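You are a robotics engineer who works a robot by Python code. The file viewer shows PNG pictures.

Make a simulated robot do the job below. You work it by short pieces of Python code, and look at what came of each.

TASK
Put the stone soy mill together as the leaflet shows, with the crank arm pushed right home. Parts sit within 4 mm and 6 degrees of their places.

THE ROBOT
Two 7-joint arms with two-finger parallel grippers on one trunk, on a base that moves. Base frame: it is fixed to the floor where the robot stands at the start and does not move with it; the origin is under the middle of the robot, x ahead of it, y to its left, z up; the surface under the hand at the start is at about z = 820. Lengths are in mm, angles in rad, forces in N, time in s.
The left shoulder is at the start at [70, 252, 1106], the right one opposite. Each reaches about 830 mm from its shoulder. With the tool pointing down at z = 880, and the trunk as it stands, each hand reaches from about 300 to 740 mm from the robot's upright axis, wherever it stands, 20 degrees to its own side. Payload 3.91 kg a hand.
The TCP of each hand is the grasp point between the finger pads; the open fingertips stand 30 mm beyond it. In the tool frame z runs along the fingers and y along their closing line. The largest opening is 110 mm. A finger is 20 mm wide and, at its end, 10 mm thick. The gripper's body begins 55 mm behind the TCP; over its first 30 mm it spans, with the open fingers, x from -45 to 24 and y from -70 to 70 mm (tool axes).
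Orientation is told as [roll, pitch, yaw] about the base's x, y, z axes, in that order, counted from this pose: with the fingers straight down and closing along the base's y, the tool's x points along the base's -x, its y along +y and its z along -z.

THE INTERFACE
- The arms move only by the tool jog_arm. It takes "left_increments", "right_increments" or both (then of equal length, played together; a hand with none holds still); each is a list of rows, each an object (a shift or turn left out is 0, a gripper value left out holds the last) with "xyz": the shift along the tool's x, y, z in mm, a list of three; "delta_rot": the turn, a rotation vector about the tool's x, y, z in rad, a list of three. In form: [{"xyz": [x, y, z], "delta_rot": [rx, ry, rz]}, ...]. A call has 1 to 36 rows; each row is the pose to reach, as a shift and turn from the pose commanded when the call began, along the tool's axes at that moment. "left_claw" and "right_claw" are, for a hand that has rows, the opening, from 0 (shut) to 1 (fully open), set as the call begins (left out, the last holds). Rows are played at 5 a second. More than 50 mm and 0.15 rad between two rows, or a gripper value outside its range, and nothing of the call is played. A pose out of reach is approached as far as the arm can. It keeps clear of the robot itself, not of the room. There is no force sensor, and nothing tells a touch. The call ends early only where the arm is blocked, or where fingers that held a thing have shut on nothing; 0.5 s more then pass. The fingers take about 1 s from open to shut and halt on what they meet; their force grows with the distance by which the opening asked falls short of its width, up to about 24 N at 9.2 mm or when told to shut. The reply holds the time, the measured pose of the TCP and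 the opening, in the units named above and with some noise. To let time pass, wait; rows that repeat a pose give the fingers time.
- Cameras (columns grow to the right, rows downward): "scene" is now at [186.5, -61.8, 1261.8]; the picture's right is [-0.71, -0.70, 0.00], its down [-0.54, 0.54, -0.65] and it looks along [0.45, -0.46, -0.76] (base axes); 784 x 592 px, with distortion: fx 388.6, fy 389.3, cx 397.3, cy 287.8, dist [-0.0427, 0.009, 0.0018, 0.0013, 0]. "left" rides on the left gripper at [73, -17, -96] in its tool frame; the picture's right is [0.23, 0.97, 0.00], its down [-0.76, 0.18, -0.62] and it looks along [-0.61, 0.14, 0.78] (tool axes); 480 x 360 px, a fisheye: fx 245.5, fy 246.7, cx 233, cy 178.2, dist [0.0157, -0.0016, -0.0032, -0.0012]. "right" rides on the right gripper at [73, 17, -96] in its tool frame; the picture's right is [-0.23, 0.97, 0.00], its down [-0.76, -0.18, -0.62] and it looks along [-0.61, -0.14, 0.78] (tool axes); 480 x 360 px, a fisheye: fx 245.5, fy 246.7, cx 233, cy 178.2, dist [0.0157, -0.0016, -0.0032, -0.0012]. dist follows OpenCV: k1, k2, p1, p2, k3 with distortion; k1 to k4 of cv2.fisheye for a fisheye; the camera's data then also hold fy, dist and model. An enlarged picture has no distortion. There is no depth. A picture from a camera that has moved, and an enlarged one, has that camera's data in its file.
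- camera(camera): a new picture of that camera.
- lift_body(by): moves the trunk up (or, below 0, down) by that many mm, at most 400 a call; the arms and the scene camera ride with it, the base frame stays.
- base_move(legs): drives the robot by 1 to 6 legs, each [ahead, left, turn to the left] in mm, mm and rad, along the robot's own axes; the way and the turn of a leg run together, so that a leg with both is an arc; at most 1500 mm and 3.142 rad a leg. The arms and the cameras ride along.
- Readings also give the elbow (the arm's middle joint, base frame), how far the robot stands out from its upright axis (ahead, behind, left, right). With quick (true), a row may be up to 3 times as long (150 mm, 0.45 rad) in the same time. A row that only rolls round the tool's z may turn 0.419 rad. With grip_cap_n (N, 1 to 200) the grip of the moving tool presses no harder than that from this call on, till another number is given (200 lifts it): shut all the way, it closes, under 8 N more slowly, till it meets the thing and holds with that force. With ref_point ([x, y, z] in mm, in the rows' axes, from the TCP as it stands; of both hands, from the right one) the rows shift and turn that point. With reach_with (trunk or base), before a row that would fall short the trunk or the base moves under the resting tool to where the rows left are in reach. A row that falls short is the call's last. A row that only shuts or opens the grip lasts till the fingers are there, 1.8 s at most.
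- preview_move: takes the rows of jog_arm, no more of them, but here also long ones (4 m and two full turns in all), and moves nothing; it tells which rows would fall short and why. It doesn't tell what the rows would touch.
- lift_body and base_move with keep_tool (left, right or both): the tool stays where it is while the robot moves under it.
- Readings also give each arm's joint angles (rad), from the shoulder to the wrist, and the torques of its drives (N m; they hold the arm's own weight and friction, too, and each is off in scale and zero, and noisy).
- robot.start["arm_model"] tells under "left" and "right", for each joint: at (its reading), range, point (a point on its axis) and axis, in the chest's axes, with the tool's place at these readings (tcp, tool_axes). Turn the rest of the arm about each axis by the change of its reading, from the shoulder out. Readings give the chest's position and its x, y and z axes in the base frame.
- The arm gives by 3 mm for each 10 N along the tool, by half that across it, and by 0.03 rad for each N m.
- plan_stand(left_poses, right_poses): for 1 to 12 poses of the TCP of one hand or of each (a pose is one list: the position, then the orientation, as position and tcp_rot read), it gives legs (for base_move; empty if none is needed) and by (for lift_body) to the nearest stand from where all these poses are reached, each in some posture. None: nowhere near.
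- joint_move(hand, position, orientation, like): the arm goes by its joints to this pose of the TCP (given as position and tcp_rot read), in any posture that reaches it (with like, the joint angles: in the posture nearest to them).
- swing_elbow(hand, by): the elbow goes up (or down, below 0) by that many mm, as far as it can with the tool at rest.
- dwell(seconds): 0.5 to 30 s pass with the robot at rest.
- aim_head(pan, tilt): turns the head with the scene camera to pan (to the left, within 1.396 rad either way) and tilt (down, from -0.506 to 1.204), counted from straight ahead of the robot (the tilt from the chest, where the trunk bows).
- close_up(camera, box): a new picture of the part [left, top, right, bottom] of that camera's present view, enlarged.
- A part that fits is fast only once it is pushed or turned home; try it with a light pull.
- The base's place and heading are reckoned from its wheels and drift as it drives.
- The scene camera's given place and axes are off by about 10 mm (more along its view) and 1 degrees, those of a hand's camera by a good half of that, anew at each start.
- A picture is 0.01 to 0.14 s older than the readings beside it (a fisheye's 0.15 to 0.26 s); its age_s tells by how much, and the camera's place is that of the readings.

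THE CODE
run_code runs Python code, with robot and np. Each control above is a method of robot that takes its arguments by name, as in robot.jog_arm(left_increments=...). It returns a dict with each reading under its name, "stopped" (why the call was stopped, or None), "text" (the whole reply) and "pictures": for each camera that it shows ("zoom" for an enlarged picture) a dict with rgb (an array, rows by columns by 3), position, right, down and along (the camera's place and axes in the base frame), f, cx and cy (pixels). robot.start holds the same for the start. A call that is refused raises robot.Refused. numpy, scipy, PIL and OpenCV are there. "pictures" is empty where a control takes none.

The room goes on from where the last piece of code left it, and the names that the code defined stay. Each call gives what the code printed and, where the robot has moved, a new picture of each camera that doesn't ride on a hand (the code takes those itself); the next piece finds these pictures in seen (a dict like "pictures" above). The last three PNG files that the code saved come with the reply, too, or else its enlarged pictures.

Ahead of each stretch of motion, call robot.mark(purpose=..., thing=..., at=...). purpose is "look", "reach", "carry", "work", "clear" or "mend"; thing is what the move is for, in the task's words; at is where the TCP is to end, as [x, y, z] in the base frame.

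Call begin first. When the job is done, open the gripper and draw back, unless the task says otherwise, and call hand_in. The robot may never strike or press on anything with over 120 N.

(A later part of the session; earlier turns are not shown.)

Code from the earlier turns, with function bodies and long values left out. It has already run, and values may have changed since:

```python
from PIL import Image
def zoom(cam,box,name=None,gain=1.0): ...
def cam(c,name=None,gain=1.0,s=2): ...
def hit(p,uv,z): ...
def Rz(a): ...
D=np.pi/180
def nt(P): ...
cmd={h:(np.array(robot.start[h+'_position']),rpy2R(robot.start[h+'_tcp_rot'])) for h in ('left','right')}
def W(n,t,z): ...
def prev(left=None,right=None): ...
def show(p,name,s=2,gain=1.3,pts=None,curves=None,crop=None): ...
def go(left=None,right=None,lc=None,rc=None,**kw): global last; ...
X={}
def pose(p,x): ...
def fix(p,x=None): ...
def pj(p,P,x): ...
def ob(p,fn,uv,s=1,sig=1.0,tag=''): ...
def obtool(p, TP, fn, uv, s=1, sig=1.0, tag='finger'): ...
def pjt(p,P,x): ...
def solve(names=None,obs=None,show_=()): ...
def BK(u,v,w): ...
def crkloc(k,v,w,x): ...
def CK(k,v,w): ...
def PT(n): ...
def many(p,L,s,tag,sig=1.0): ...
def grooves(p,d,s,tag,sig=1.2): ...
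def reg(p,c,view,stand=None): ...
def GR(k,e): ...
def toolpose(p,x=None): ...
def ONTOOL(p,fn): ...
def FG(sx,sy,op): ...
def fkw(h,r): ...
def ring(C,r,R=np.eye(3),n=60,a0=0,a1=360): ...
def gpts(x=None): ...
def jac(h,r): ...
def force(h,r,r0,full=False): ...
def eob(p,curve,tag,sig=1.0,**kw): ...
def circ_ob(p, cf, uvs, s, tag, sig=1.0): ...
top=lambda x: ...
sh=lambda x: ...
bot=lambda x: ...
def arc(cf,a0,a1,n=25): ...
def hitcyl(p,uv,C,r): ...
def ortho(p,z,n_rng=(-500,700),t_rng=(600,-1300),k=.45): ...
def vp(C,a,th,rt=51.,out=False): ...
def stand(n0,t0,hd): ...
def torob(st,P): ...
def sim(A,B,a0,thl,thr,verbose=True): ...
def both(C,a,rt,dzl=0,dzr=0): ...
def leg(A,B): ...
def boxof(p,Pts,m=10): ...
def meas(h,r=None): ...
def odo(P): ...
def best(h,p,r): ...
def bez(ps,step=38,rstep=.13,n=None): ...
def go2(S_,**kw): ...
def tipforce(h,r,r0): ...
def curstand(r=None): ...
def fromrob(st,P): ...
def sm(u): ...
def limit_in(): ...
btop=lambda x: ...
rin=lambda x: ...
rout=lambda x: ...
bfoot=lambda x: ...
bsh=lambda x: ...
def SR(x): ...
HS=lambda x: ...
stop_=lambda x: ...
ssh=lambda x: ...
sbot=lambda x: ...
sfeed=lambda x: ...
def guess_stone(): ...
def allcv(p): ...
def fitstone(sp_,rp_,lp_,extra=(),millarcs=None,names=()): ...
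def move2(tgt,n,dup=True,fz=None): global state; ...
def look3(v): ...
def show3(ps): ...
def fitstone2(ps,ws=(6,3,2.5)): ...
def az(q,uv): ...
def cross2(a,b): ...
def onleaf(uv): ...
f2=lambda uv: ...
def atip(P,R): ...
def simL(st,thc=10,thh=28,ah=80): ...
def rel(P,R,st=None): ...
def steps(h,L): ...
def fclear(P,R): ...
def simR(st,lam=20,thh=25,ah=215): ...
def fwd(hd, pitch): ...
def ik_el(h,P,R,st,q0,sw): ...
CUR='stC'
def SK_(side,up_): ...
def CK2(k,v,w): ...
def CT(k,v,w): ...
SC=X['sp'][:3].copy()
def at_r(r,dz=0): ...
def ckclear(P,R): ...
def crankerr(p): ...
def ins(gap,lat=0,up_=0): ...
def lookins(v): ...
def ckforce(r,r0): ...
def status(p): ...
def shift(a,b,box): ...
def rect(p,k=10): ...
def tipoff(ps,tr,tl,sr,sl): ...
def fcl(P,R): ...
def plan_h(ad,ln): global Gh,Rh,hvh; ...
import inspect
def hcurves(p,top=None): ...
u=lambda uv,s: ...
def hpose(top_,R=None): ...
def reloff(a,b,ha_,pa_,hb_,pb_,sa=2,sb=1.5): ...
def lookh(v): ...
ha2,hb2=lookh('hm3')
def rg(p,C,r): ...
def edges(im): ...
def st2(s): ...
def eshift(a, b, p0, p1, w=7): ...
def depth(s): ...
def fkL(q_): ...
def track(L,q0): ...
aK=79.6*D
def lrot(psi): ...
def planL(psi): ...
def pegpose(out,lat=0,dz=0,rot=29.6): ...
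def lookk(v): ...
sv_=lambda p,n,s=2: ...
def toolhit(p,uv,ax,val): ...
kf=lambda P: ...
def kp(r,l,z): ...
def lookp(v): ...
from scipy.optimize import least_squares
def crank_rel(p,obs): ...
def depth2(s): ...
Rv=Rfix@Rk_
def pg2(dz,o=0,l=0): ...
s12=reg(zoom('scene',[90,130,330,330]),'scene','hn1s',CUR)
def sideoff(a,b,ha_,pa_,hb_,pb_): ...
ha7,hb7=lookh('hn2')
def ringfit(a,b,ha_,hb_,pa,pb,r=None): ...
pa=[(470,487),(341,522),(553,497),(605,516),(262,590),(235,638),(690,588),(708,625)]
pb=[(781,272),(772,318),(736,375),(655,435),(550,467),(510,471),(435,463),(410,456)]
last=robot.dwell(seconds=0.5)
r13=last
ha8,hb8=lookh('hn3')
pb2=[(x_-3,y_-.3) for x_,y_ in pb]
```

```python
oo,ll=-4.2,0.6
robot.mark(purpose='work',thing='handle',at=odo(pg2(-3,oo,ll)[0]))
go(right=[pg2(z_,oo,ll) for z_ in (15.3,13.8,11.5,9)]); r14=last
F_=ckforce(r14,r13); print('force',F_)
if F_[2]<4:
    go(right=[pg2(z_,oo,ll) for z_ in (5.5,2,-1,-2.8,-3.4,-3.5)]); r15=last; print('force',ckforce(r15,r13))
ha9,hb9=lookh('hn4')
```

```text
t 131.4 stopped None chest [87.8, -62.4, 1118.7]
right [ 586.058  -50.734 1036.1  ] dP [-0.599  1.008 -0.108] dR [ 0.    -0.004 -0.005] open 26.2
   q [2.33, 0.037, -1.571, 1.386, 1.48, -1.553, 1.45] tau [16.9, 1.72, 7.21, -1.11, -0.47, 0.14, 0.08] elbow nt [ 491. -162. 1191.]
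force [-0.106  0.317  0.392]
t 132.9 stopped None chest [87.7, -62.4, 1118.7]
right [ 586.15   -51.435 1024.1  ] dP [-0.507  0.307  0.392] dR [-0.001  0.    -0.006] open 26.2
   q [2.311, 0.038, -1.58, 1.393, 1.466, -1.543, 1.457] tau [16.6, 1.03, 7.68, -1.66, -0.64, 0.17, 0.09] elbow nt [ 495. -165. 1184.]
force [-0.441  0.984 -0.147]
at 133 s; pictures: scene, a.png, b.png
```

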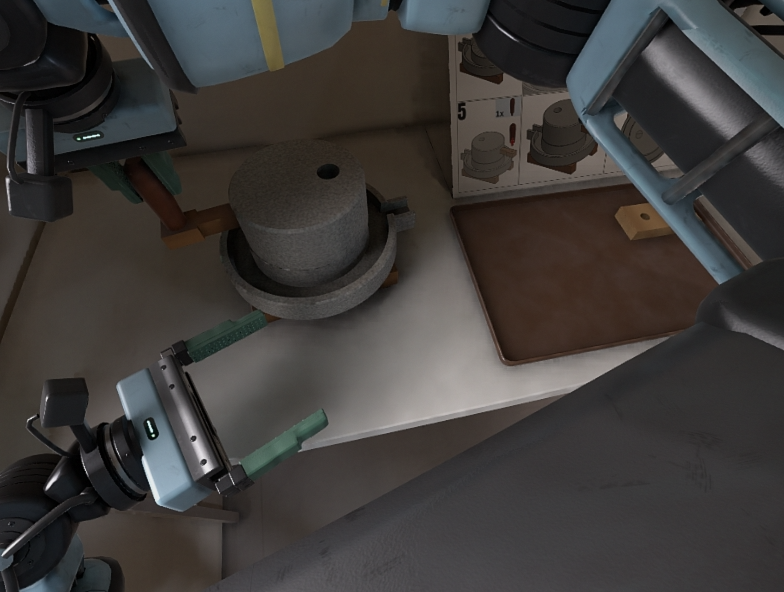

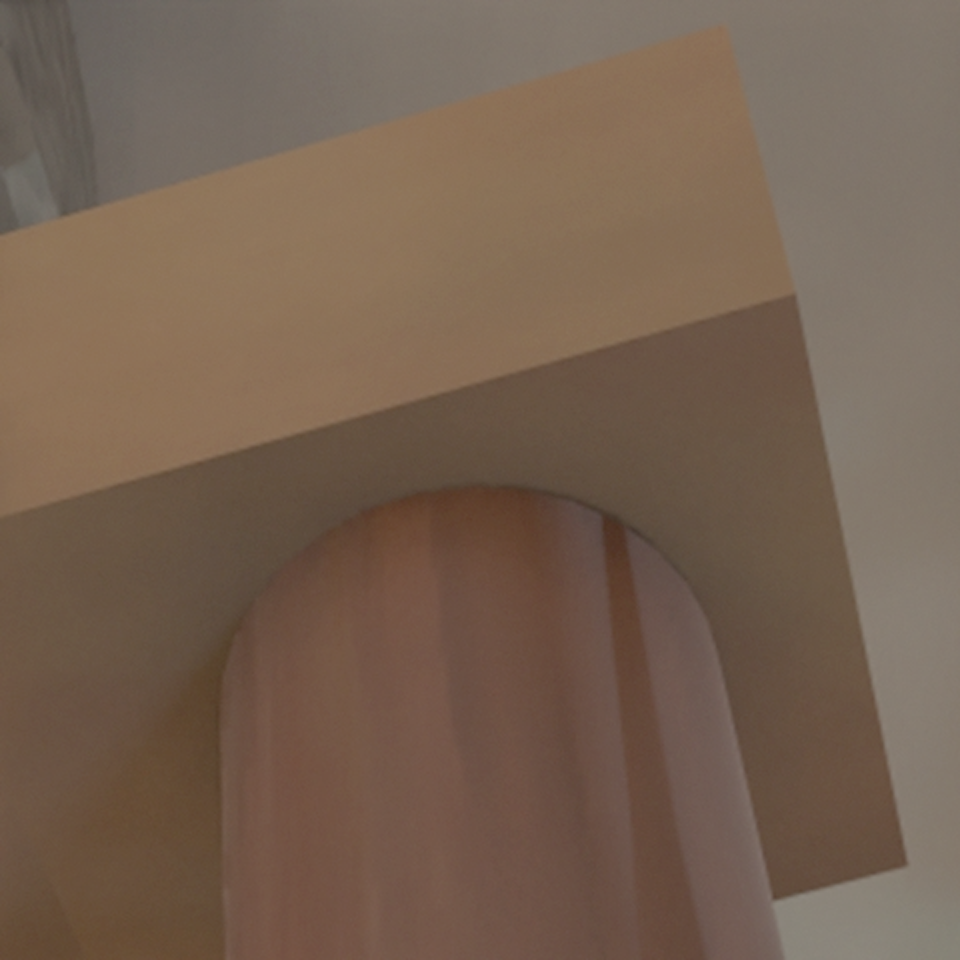

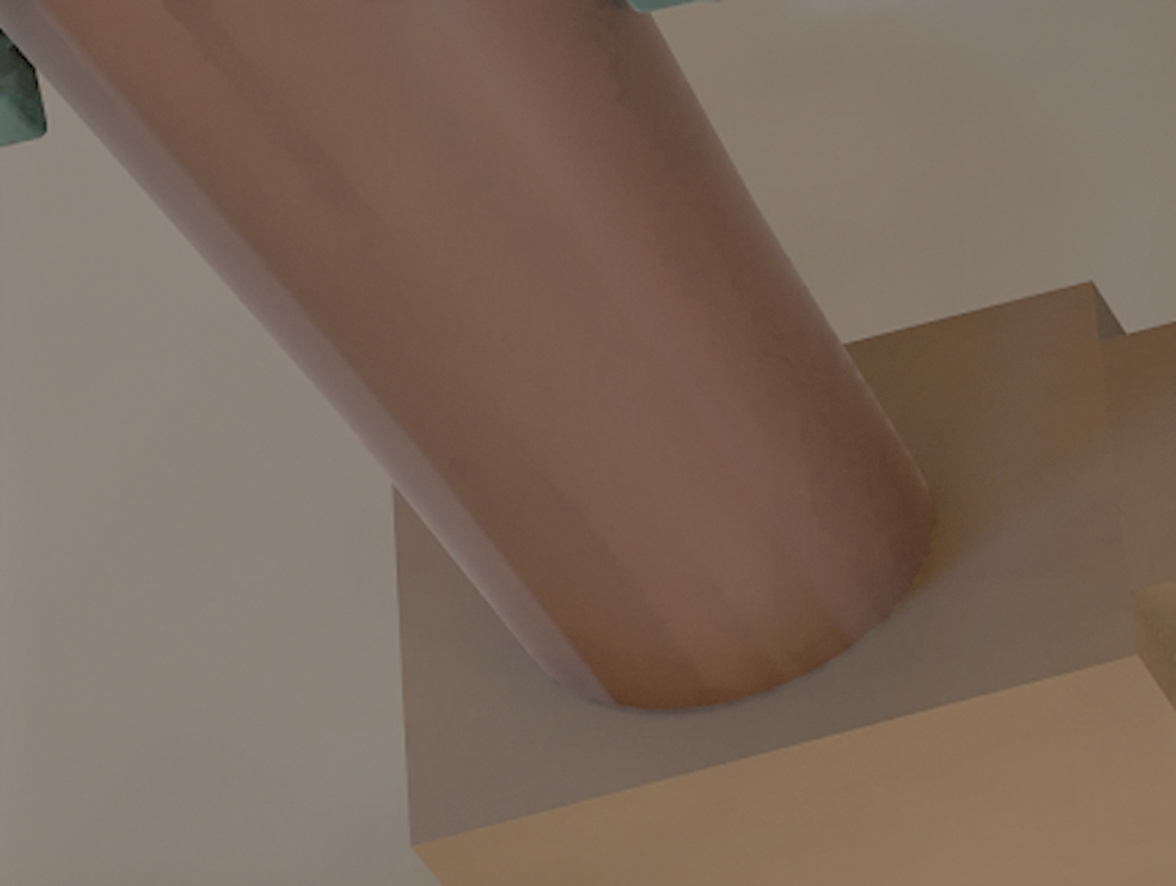

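```python
go(right=[pg2(z_,oo-.2,ll+.2) for z_ in (-5.5,-7.5,-8.8,-9)]); r16=last; print('force',ckforce(r16,r15))
ha10,hb10=lookh('hn5')
l16=zoom('left',[0,0,190,150]); sv_(l16,'c.png')
```

```text
t 133.8 stopped None chest [85.6, -64.0, 1119.7]
right [ 586.053  -51.134 1023.8  ] dP [-0.37   0.769  5.592] dR [-0.002 -0.011 -0.003] open 26.2
   q [2.318, 0.04, -1.6, 1.407, 1.468, -1.522, 1.468] tau [12.68, 0.45, 4.1, -0.41, 0.35, 0.06, 0.14] elbow nt [ 496. -169. 1192.]
force [ 0.107 -1.584 10.077]
at 134 s; pictures: scene, a.png, b.png, c.png
```

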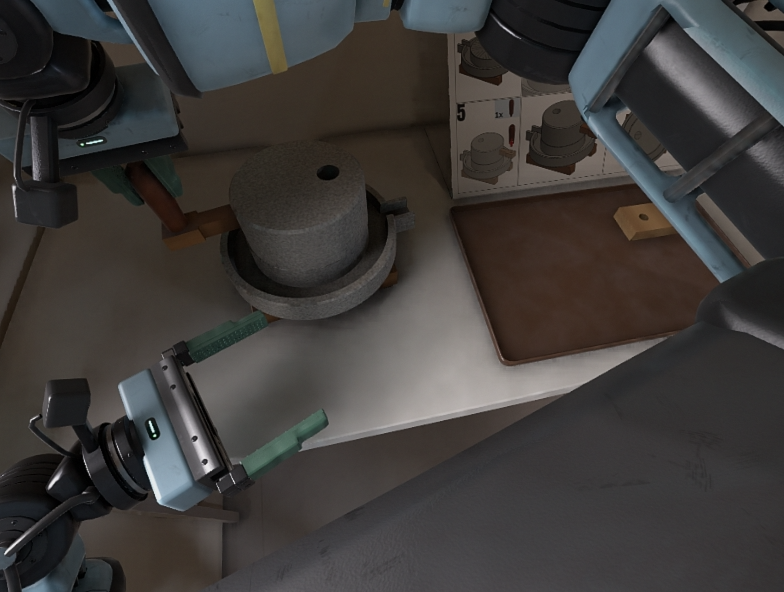

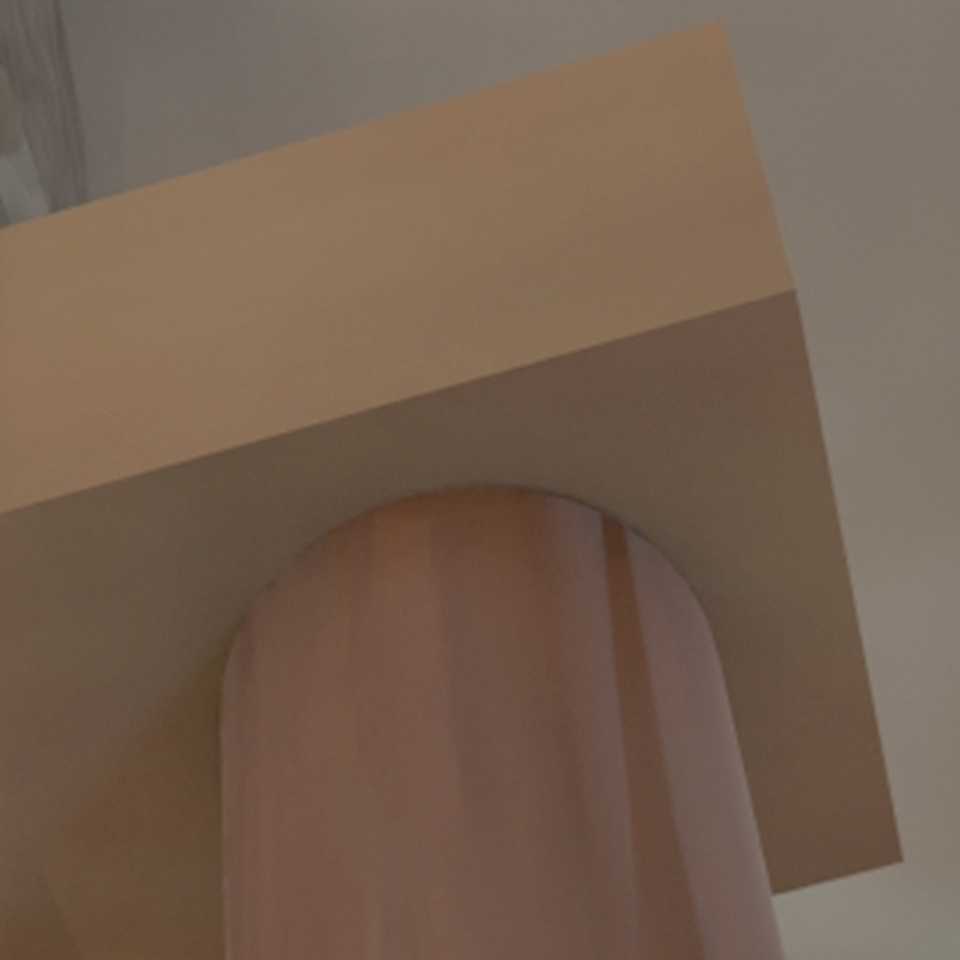

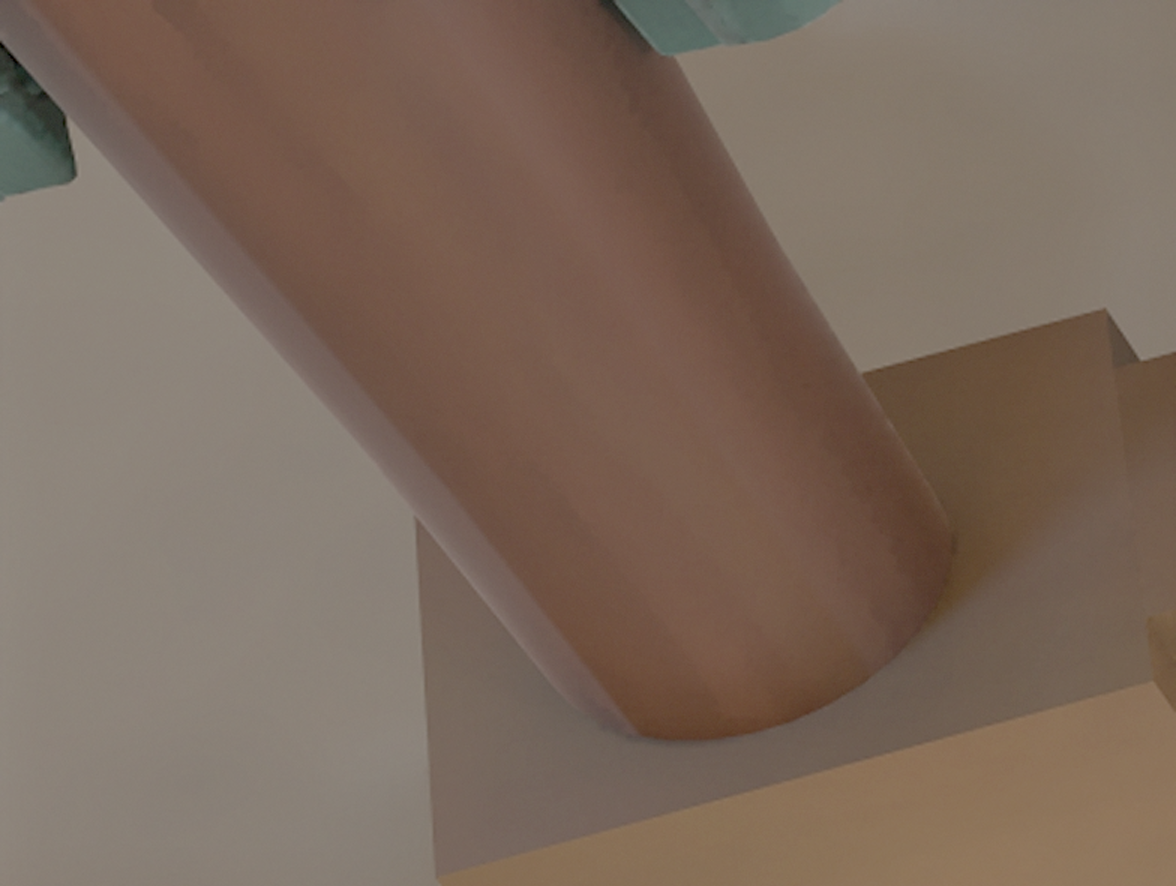

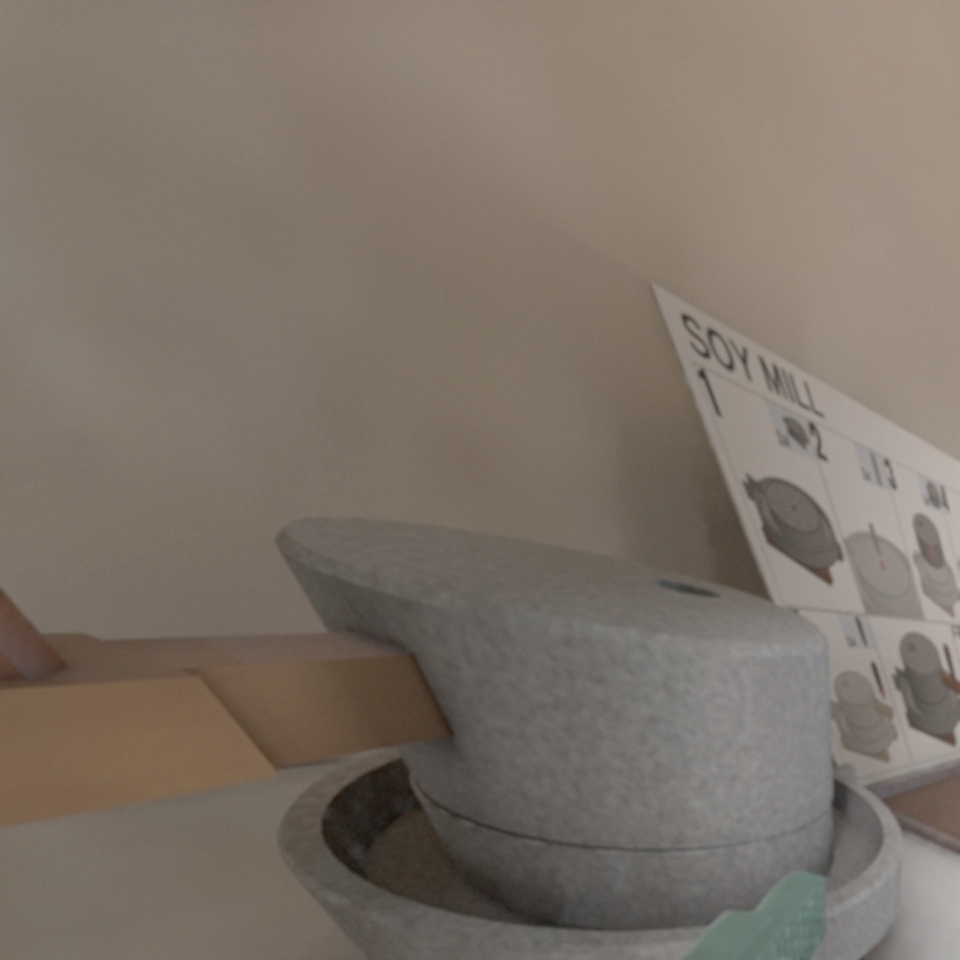

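```python
eH=(W(480,60,1130),Rv)
robot.mark(purpose='clear',thing='handle',at=odo(eH[0]))
go(right=[pg2(-6,oo-.5,ll+.1),pg2(-3.6,oo-.7,ll)]); r17=last; print('force',ckforce(r17,r15))
go(right=[cmd['right']],rc=0.6); r18=last
ha11,hb11=lookh('hn6'); s18=reg(zoom('scene',[90,130,330,330]),'scene','hn6s',CUR)
A=show(s12,None,1.5,1.8); B=show(s18,'a.png',1.5,1.8)
Image.fromarray(np.dstack([edges(A),edges(B),edges(B)])).save('c.png'); print(s12['position'],s18['position'])
```

```text
t 134.4 stopped None chest [86.4, -62.8, 1118.4]
right [ 586.641  -52.24  1023.8  ] dP [0.111 0.19  0.192] dR [ 0.002 -0.009 -0.001] open 26.2
   q [2.318, 0.045, -1.597, 1.408, 1.471, -1.524, 1.466] tau [16.29, 1.98, 6.79, -1.24, -0.4, -0.3, 0.01] elbow nt [ 493. -168. 1185.]
force [ 2.458 -1.159  1.129]
t 135.2 stopped None chest [86.5, -62.9, 1118.5]
right [ 585.141  -52.224 1023.4  ] dP [-1.389  0.207 -0.208] dR [ 0.002 -0.007 -0.002] open 66.3
   q [2.318, 0.049, -1.597, 1.414, 1.471, -1.524, 1.468] tau [17.51, 0.58, 7.04, -1.48, -0.45, 0.06, 0.09] elbow nt [ 497. -170. 1190.]
[ 226.8 -108.6 1252.9] [ 226.2 -108.5 1254.7]
at 135 s; pictures: scene, b.png, a.png, c.png
```

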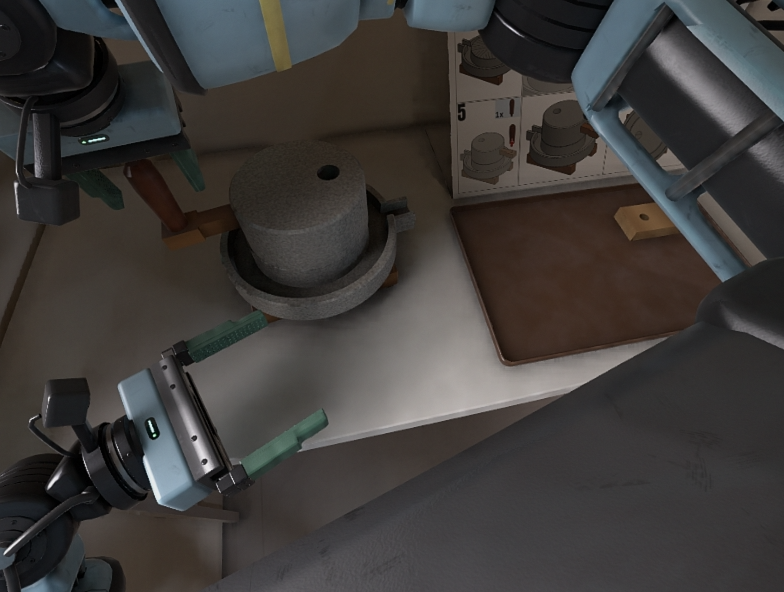

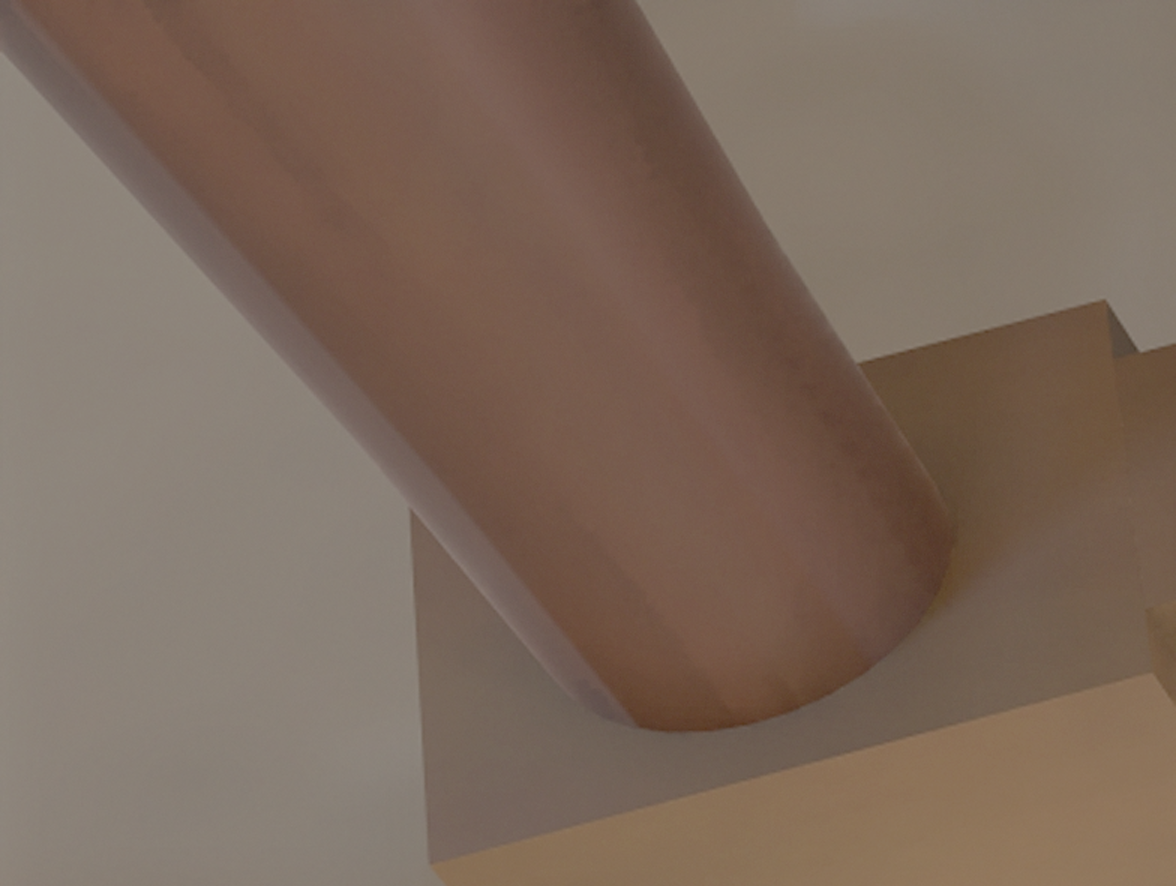

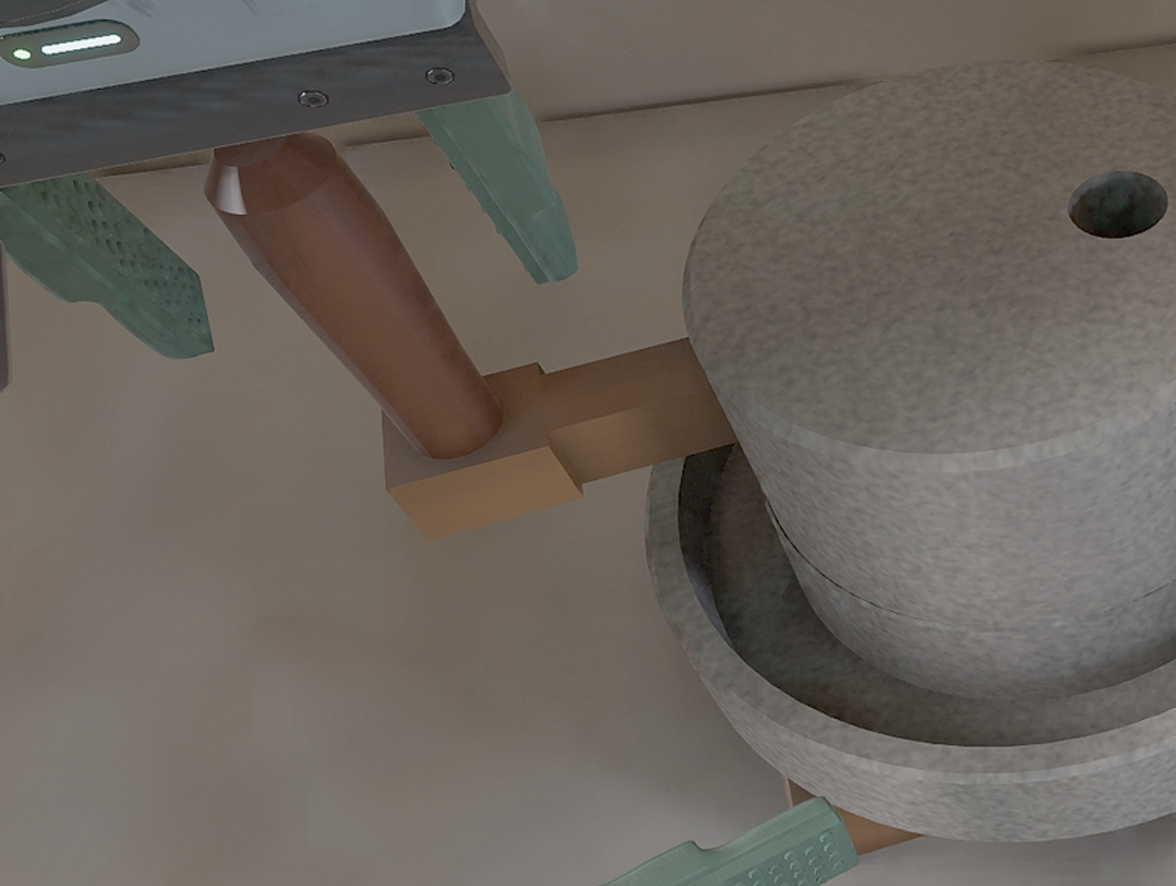

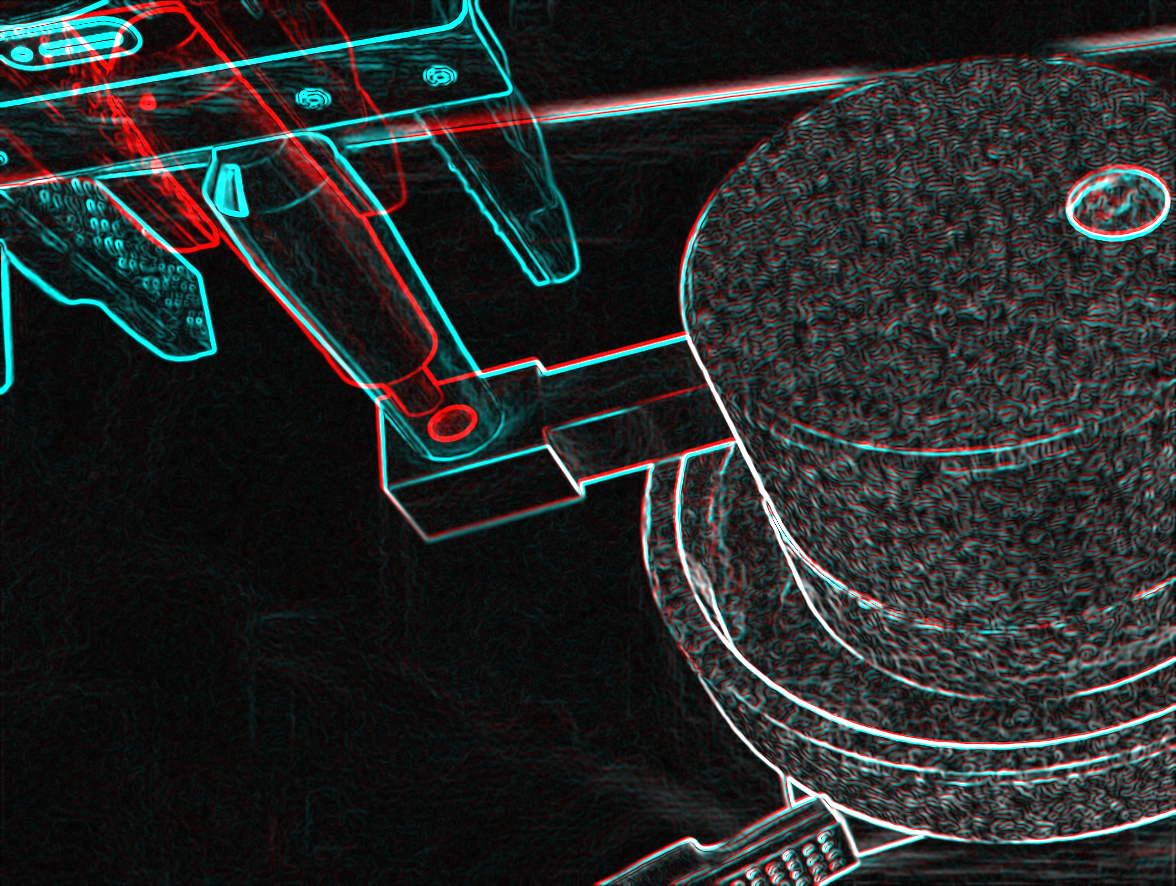

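```python
g=cmd['right']; eH=(W(490,-150,1115),Rv)
Rp=bez([g,(g[0]-Rv[:,2]*75,Rv),(g[0]-Rv[:,2]*125+W(-15,0,0),Rv),eH],step=44)
gl=cmd['left']; wr=fkL(last['left_joint angles'])[2][5]; Rr=Rz(-20*D); eL=(wr+Rr@(gl[0]-wr),Rr@gl[1])
Lp=bez([gl,eL],n=len(Rp))
topH=g[0]+12*Rv[:,2]+[0,0,25]
for p in Rp[:8]: print(((topH-p[0])@p[1]).round(),nt(p[0]).round())
tr_=track(Lp,last['left_joint angles']); print(tr_[-1][0].round(2),nt(tr_[-1][1][3]).round(),nt(eL[0]).round())
t_=prev(left=Lp,right=Rp); print(t_); assert t_.startswith('every')
assert all(abs(((topH-p[0])@p[1])[1])<12 or ((topH-p[0])@p[1])[2]>42 for p in Rp[:8])
robot.mark(purpose='clear',thing='handle',at=odo(eH[0]))
go(left=Lp,right=Rp)
fz=reg(zoom('scene',[105,125,430,335]),'scene','fin',CUR); show(fz,'a.png',1.6,1.6)
fr_=reg(cam('right','b.png',1.5),'right','finr',CUR)
```

```text
[-8.  1.  0.] [ 565.  150. 1035.]
[-10.   2.  28.] [ 555.  146. 1060.]
[-17.  15.  63.] [ 540.  130. 1091.]
[-28.  44.  88.] [ 526.   98. 1110.]
[-39.  78. 102.] [ 517.   61. 1118.]
[-50. 115. 111.] [ 510.   22. 1122.]
[-61. 153. 117.] [ 504.  -17. 1122.]
[-72. 191. 120.] [ 499.  -56. 1121.]
[ 0.5   0.35 -0.36  2.33 -1.5   1.26 -0.9 ] [ 53. 324. 791.] [327.  54. 924.]
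every row is in reach
t 138.2 stopped None chest [86.6, -63.1, 1117.6]
left [325.84  -59.975 923.4  ] dP [ 0.016  1.312 -0.3  ] dR [0.    0.    0.004] open 109.9
   q [0.497, 0.356, -0.356, 2.335, -1.499, 1.255, -0.908] tau [4.35, 0.88, 2.14, 7.55, 0.7, -1.07, 0.03] elbow nt [ 46. 329. 793.]
right [ 407.309 -308.985 1115.1  ] dP [-1.837 -0.441  0.1  ] dR [ 0.001 -0.009 -0.002] open 66.3
   q [2.475, 0.934, -1.325, 2.281, 1.782, -1.766, 1.468] tau [10.29, -2.57, 5.34, -2.97, -0.36, 0.06, 0.09] elbow nt [ 447. -456. 1198.]
at 138 s; pictures: scene, a.png, b.png
```

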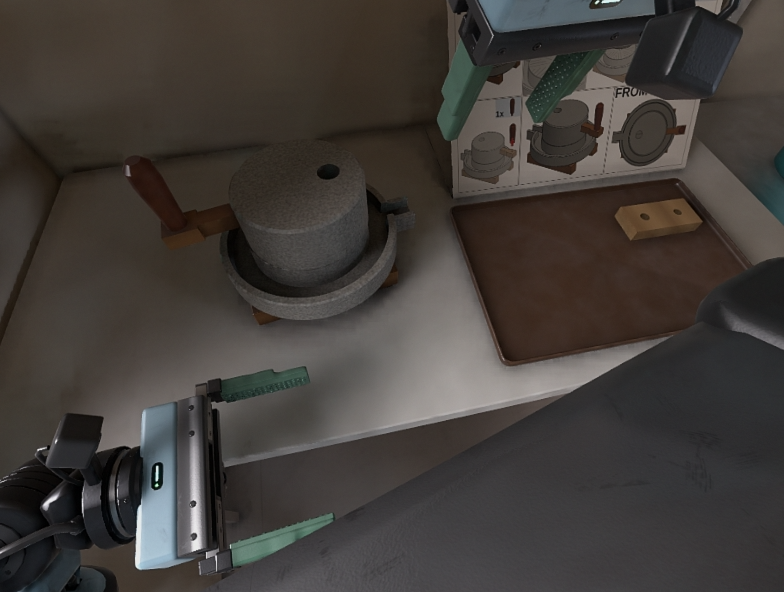

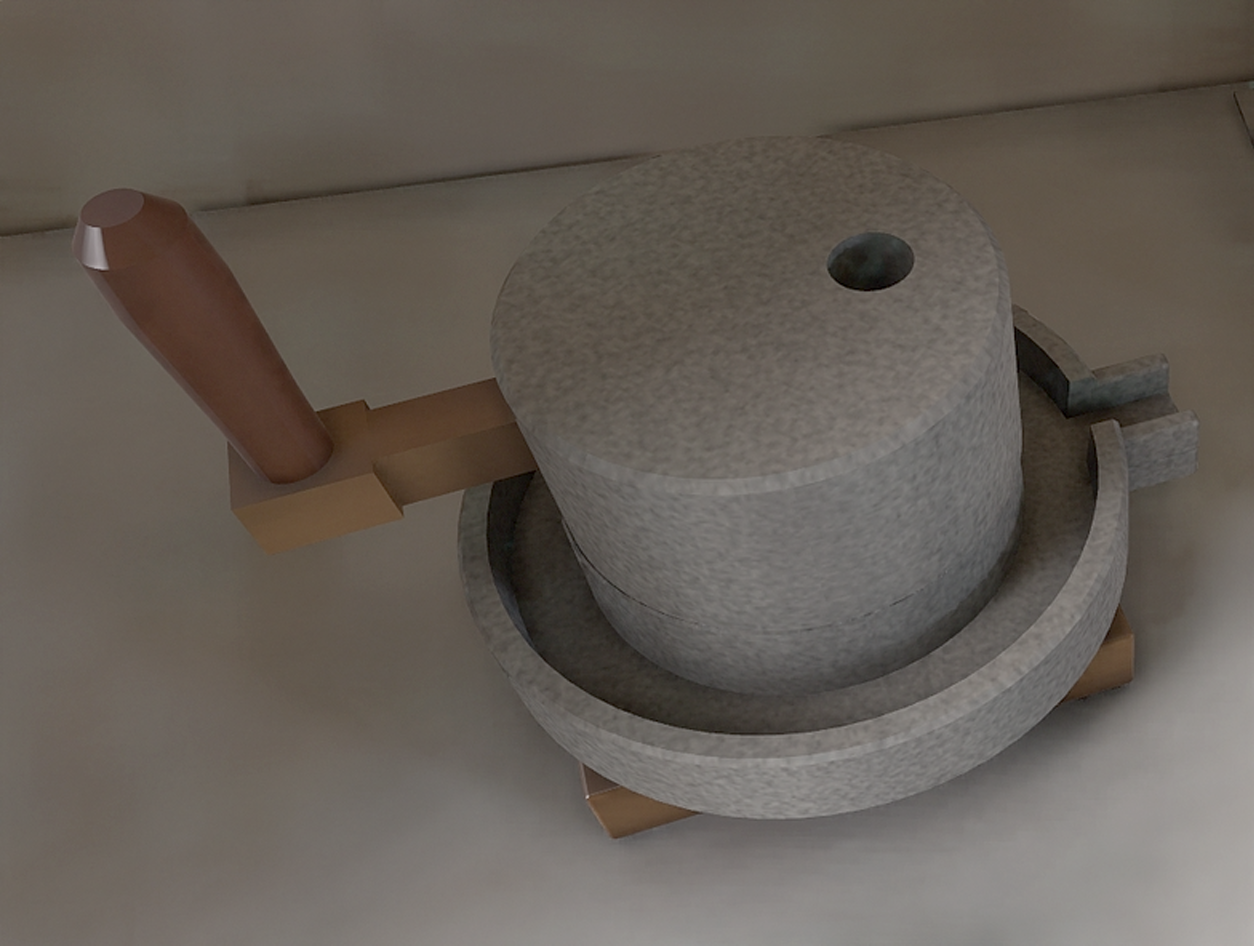

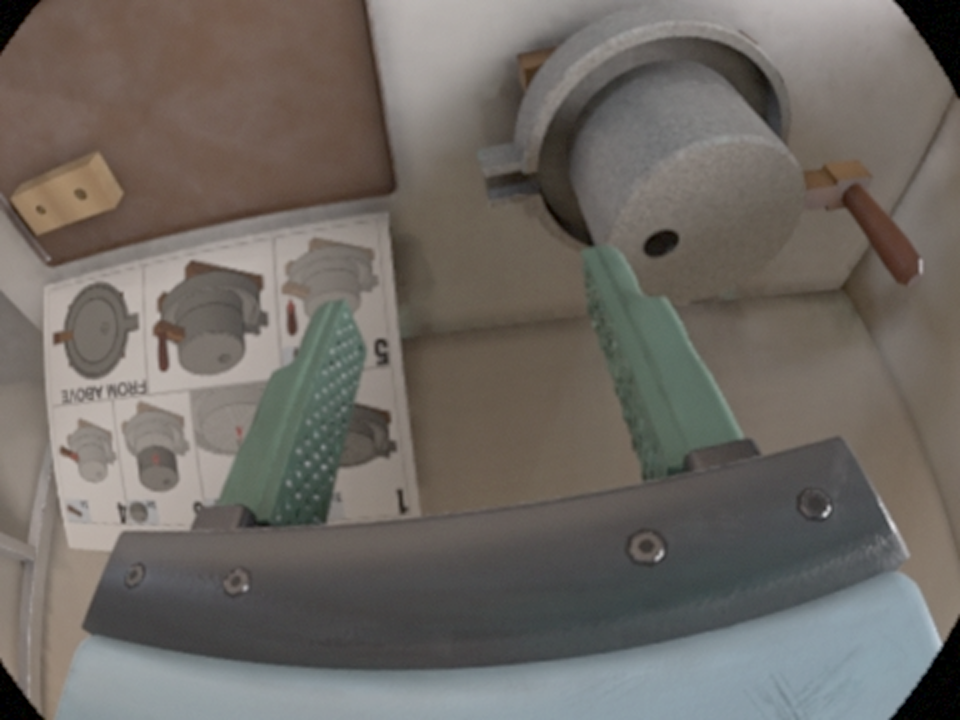

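```python
sF=reg(zoom('scene',[90,130,330,330]),'scene','fin',CUR)
print('crank',shift(s18,sF,(250,290,400,365)),'stone',shift(s18,sF,(450,150,540,300)),'bowl',shift(s18,sF,(440,440,520,560)))
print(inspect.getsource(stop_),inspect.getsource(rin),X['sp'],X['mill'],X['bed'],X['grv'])
qf=fix(fz); hh=lambda uv,z:hit(qf,u(uv,1.6),z)
c1,c2,c3=hh((232,510),954.5),hh((371,473),954.5),hh((363,400),954.5)
hole=(c2+c3)/2+(c1-c2)/np.linalg.norm(c1-c2)*21.1; feed=hh((871,261),971); topF=hh((112,208),954.5+84.5)
print('hole',kf(hole),'feed',kf(feed),'handle top',kf(topF))
z1=reg(zoom('scene',[370,180,430,240]),'scene','fin',CUR); show(z1,'a.png',1.5,1.6)
z2=reg(zoom('right',[225,0,475,170]),'right','finr',CUR); show(z2,'b.png',2.5,1.3);
```

```text
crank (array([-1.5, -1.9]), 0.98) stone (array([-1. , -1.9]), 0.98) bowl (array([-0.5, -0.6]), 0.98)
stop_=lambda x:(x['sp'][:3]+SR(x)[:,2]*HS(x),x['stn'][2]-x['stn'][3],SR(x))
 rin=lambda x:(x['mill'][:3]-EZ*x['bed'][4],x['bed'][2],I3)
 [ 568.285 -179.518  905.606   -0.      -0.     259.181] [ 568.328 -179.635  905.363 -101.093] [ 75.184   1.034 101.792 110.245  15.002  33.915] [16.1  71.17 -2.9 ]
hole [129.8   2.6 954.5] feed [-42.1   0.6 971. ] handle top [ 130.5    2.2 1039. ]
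at 138 s; pictures: a.png, b.png
```

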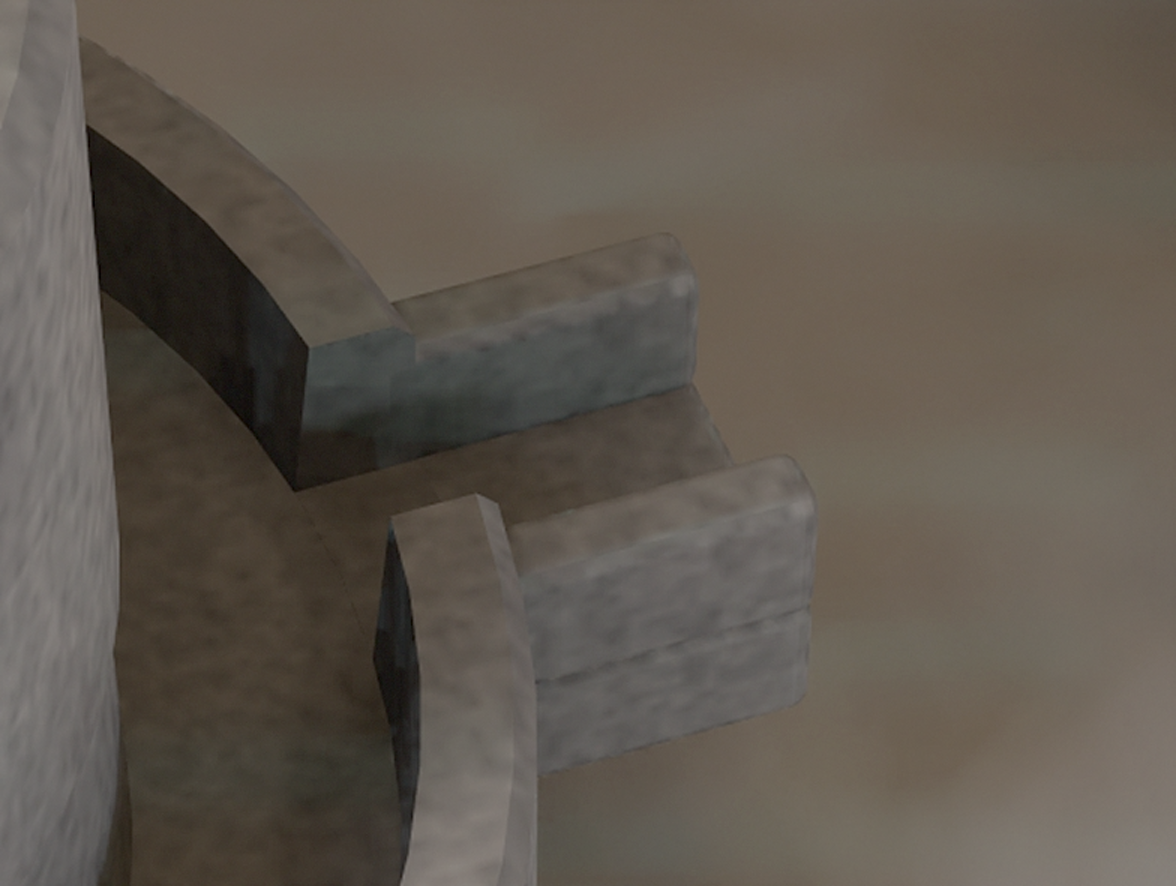

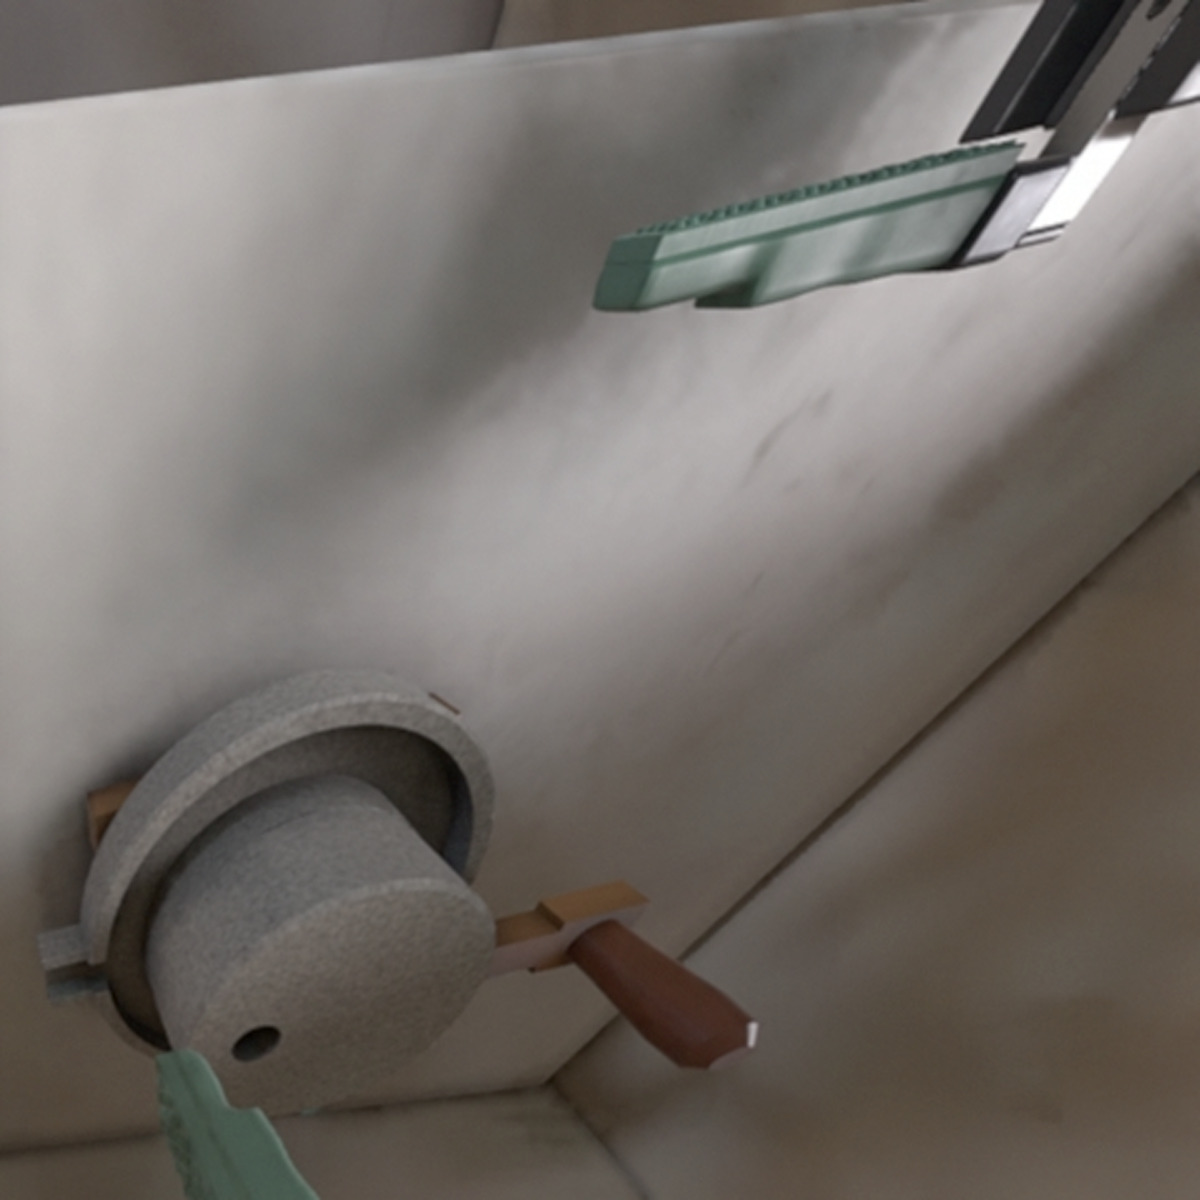

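```python
q1=fix(z1); zr_=905.363-15.0
sa,sb=hit(q1,u((309,347),1.5),zr_),hit(q1,u((391,518),1.5),zr_); spm=(sa+sb)/2
rimP=np.array([hh(v,zr_) for v in ((487,530),(500,603),(560,678),(650,721),(765,735),(880,718),(980,675),(1060,595),(1094,510))]+[sa,sb])
sol=least_squares(lambda w:np.linalg.norm(rimP[:,:2]-w[:2],axis=1)-w[2],[*SC[:2],102]); Cb=np.r_[sol.x[:2],zr_]
print('bowl centre',kf(Cb),sol.x[2].round(1),sol.fun.round(1),'spout',kf(spm))
topP=np.array([hh(v,971) for v in ((499,335),(560,437),(725,480),(880,440),(1000,290),(945,185),(780,137),(600,185))])
s2=least_squares(lambda w:np.linalg.norm(topP[:,:2]-w[:2],axis=1)-w[2],[*SC[:2],72]); Cs=np.r_[s2.x[:2],971]
print('stone centre',kf(Cs),s2.x[2].round(1),s2.fun.round(1))
ang=lambda v:round(float(np.arctan2(v[1],v[0])/D),2)
print('spout line',ang(Cb-spm),'feed->hole',ang(hole-feed),'centre->hole',ang(hole-Cs),ang(hole-Cb),'radius',np.linalg.norm((hole-Cs)[:2]).round(1),np.linalg.norm((hole-Cb)[:2]).round(1))
print('hole in base-part frame',(Rz(-ang(Cb-spm)*D)@(hole-Cb)).round(1),'top',(Rz(-ang(Cb-spm)*D)@(topF-Cb)).round(1))
```

```text
bowl centre [ -4.3   1.6 890.4] 101.8 [-0.2  0.3  0.4 -0.4 -0.8 -0.1  1.2  0.1 -0.8  0.1  0. ] spout [-105.5    2.1  890.4]
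stone centre [ -6.2   1.7 971. ] 71.8 [-0.2  0.   0.3 -0.3  0.2 -0.1 -0.   0.1]
spout line 79.32 feed->hole 80.25 centre->hole 79.97 80.01 radius 136.1 134.1
hole in base-part frame [134.1   1.6  64.1] top [134.7   1.3 148.6]
at 138 s; pictures: none, as the robot has not moved
```

Request:
hand_in()

```text
Handed in.
```

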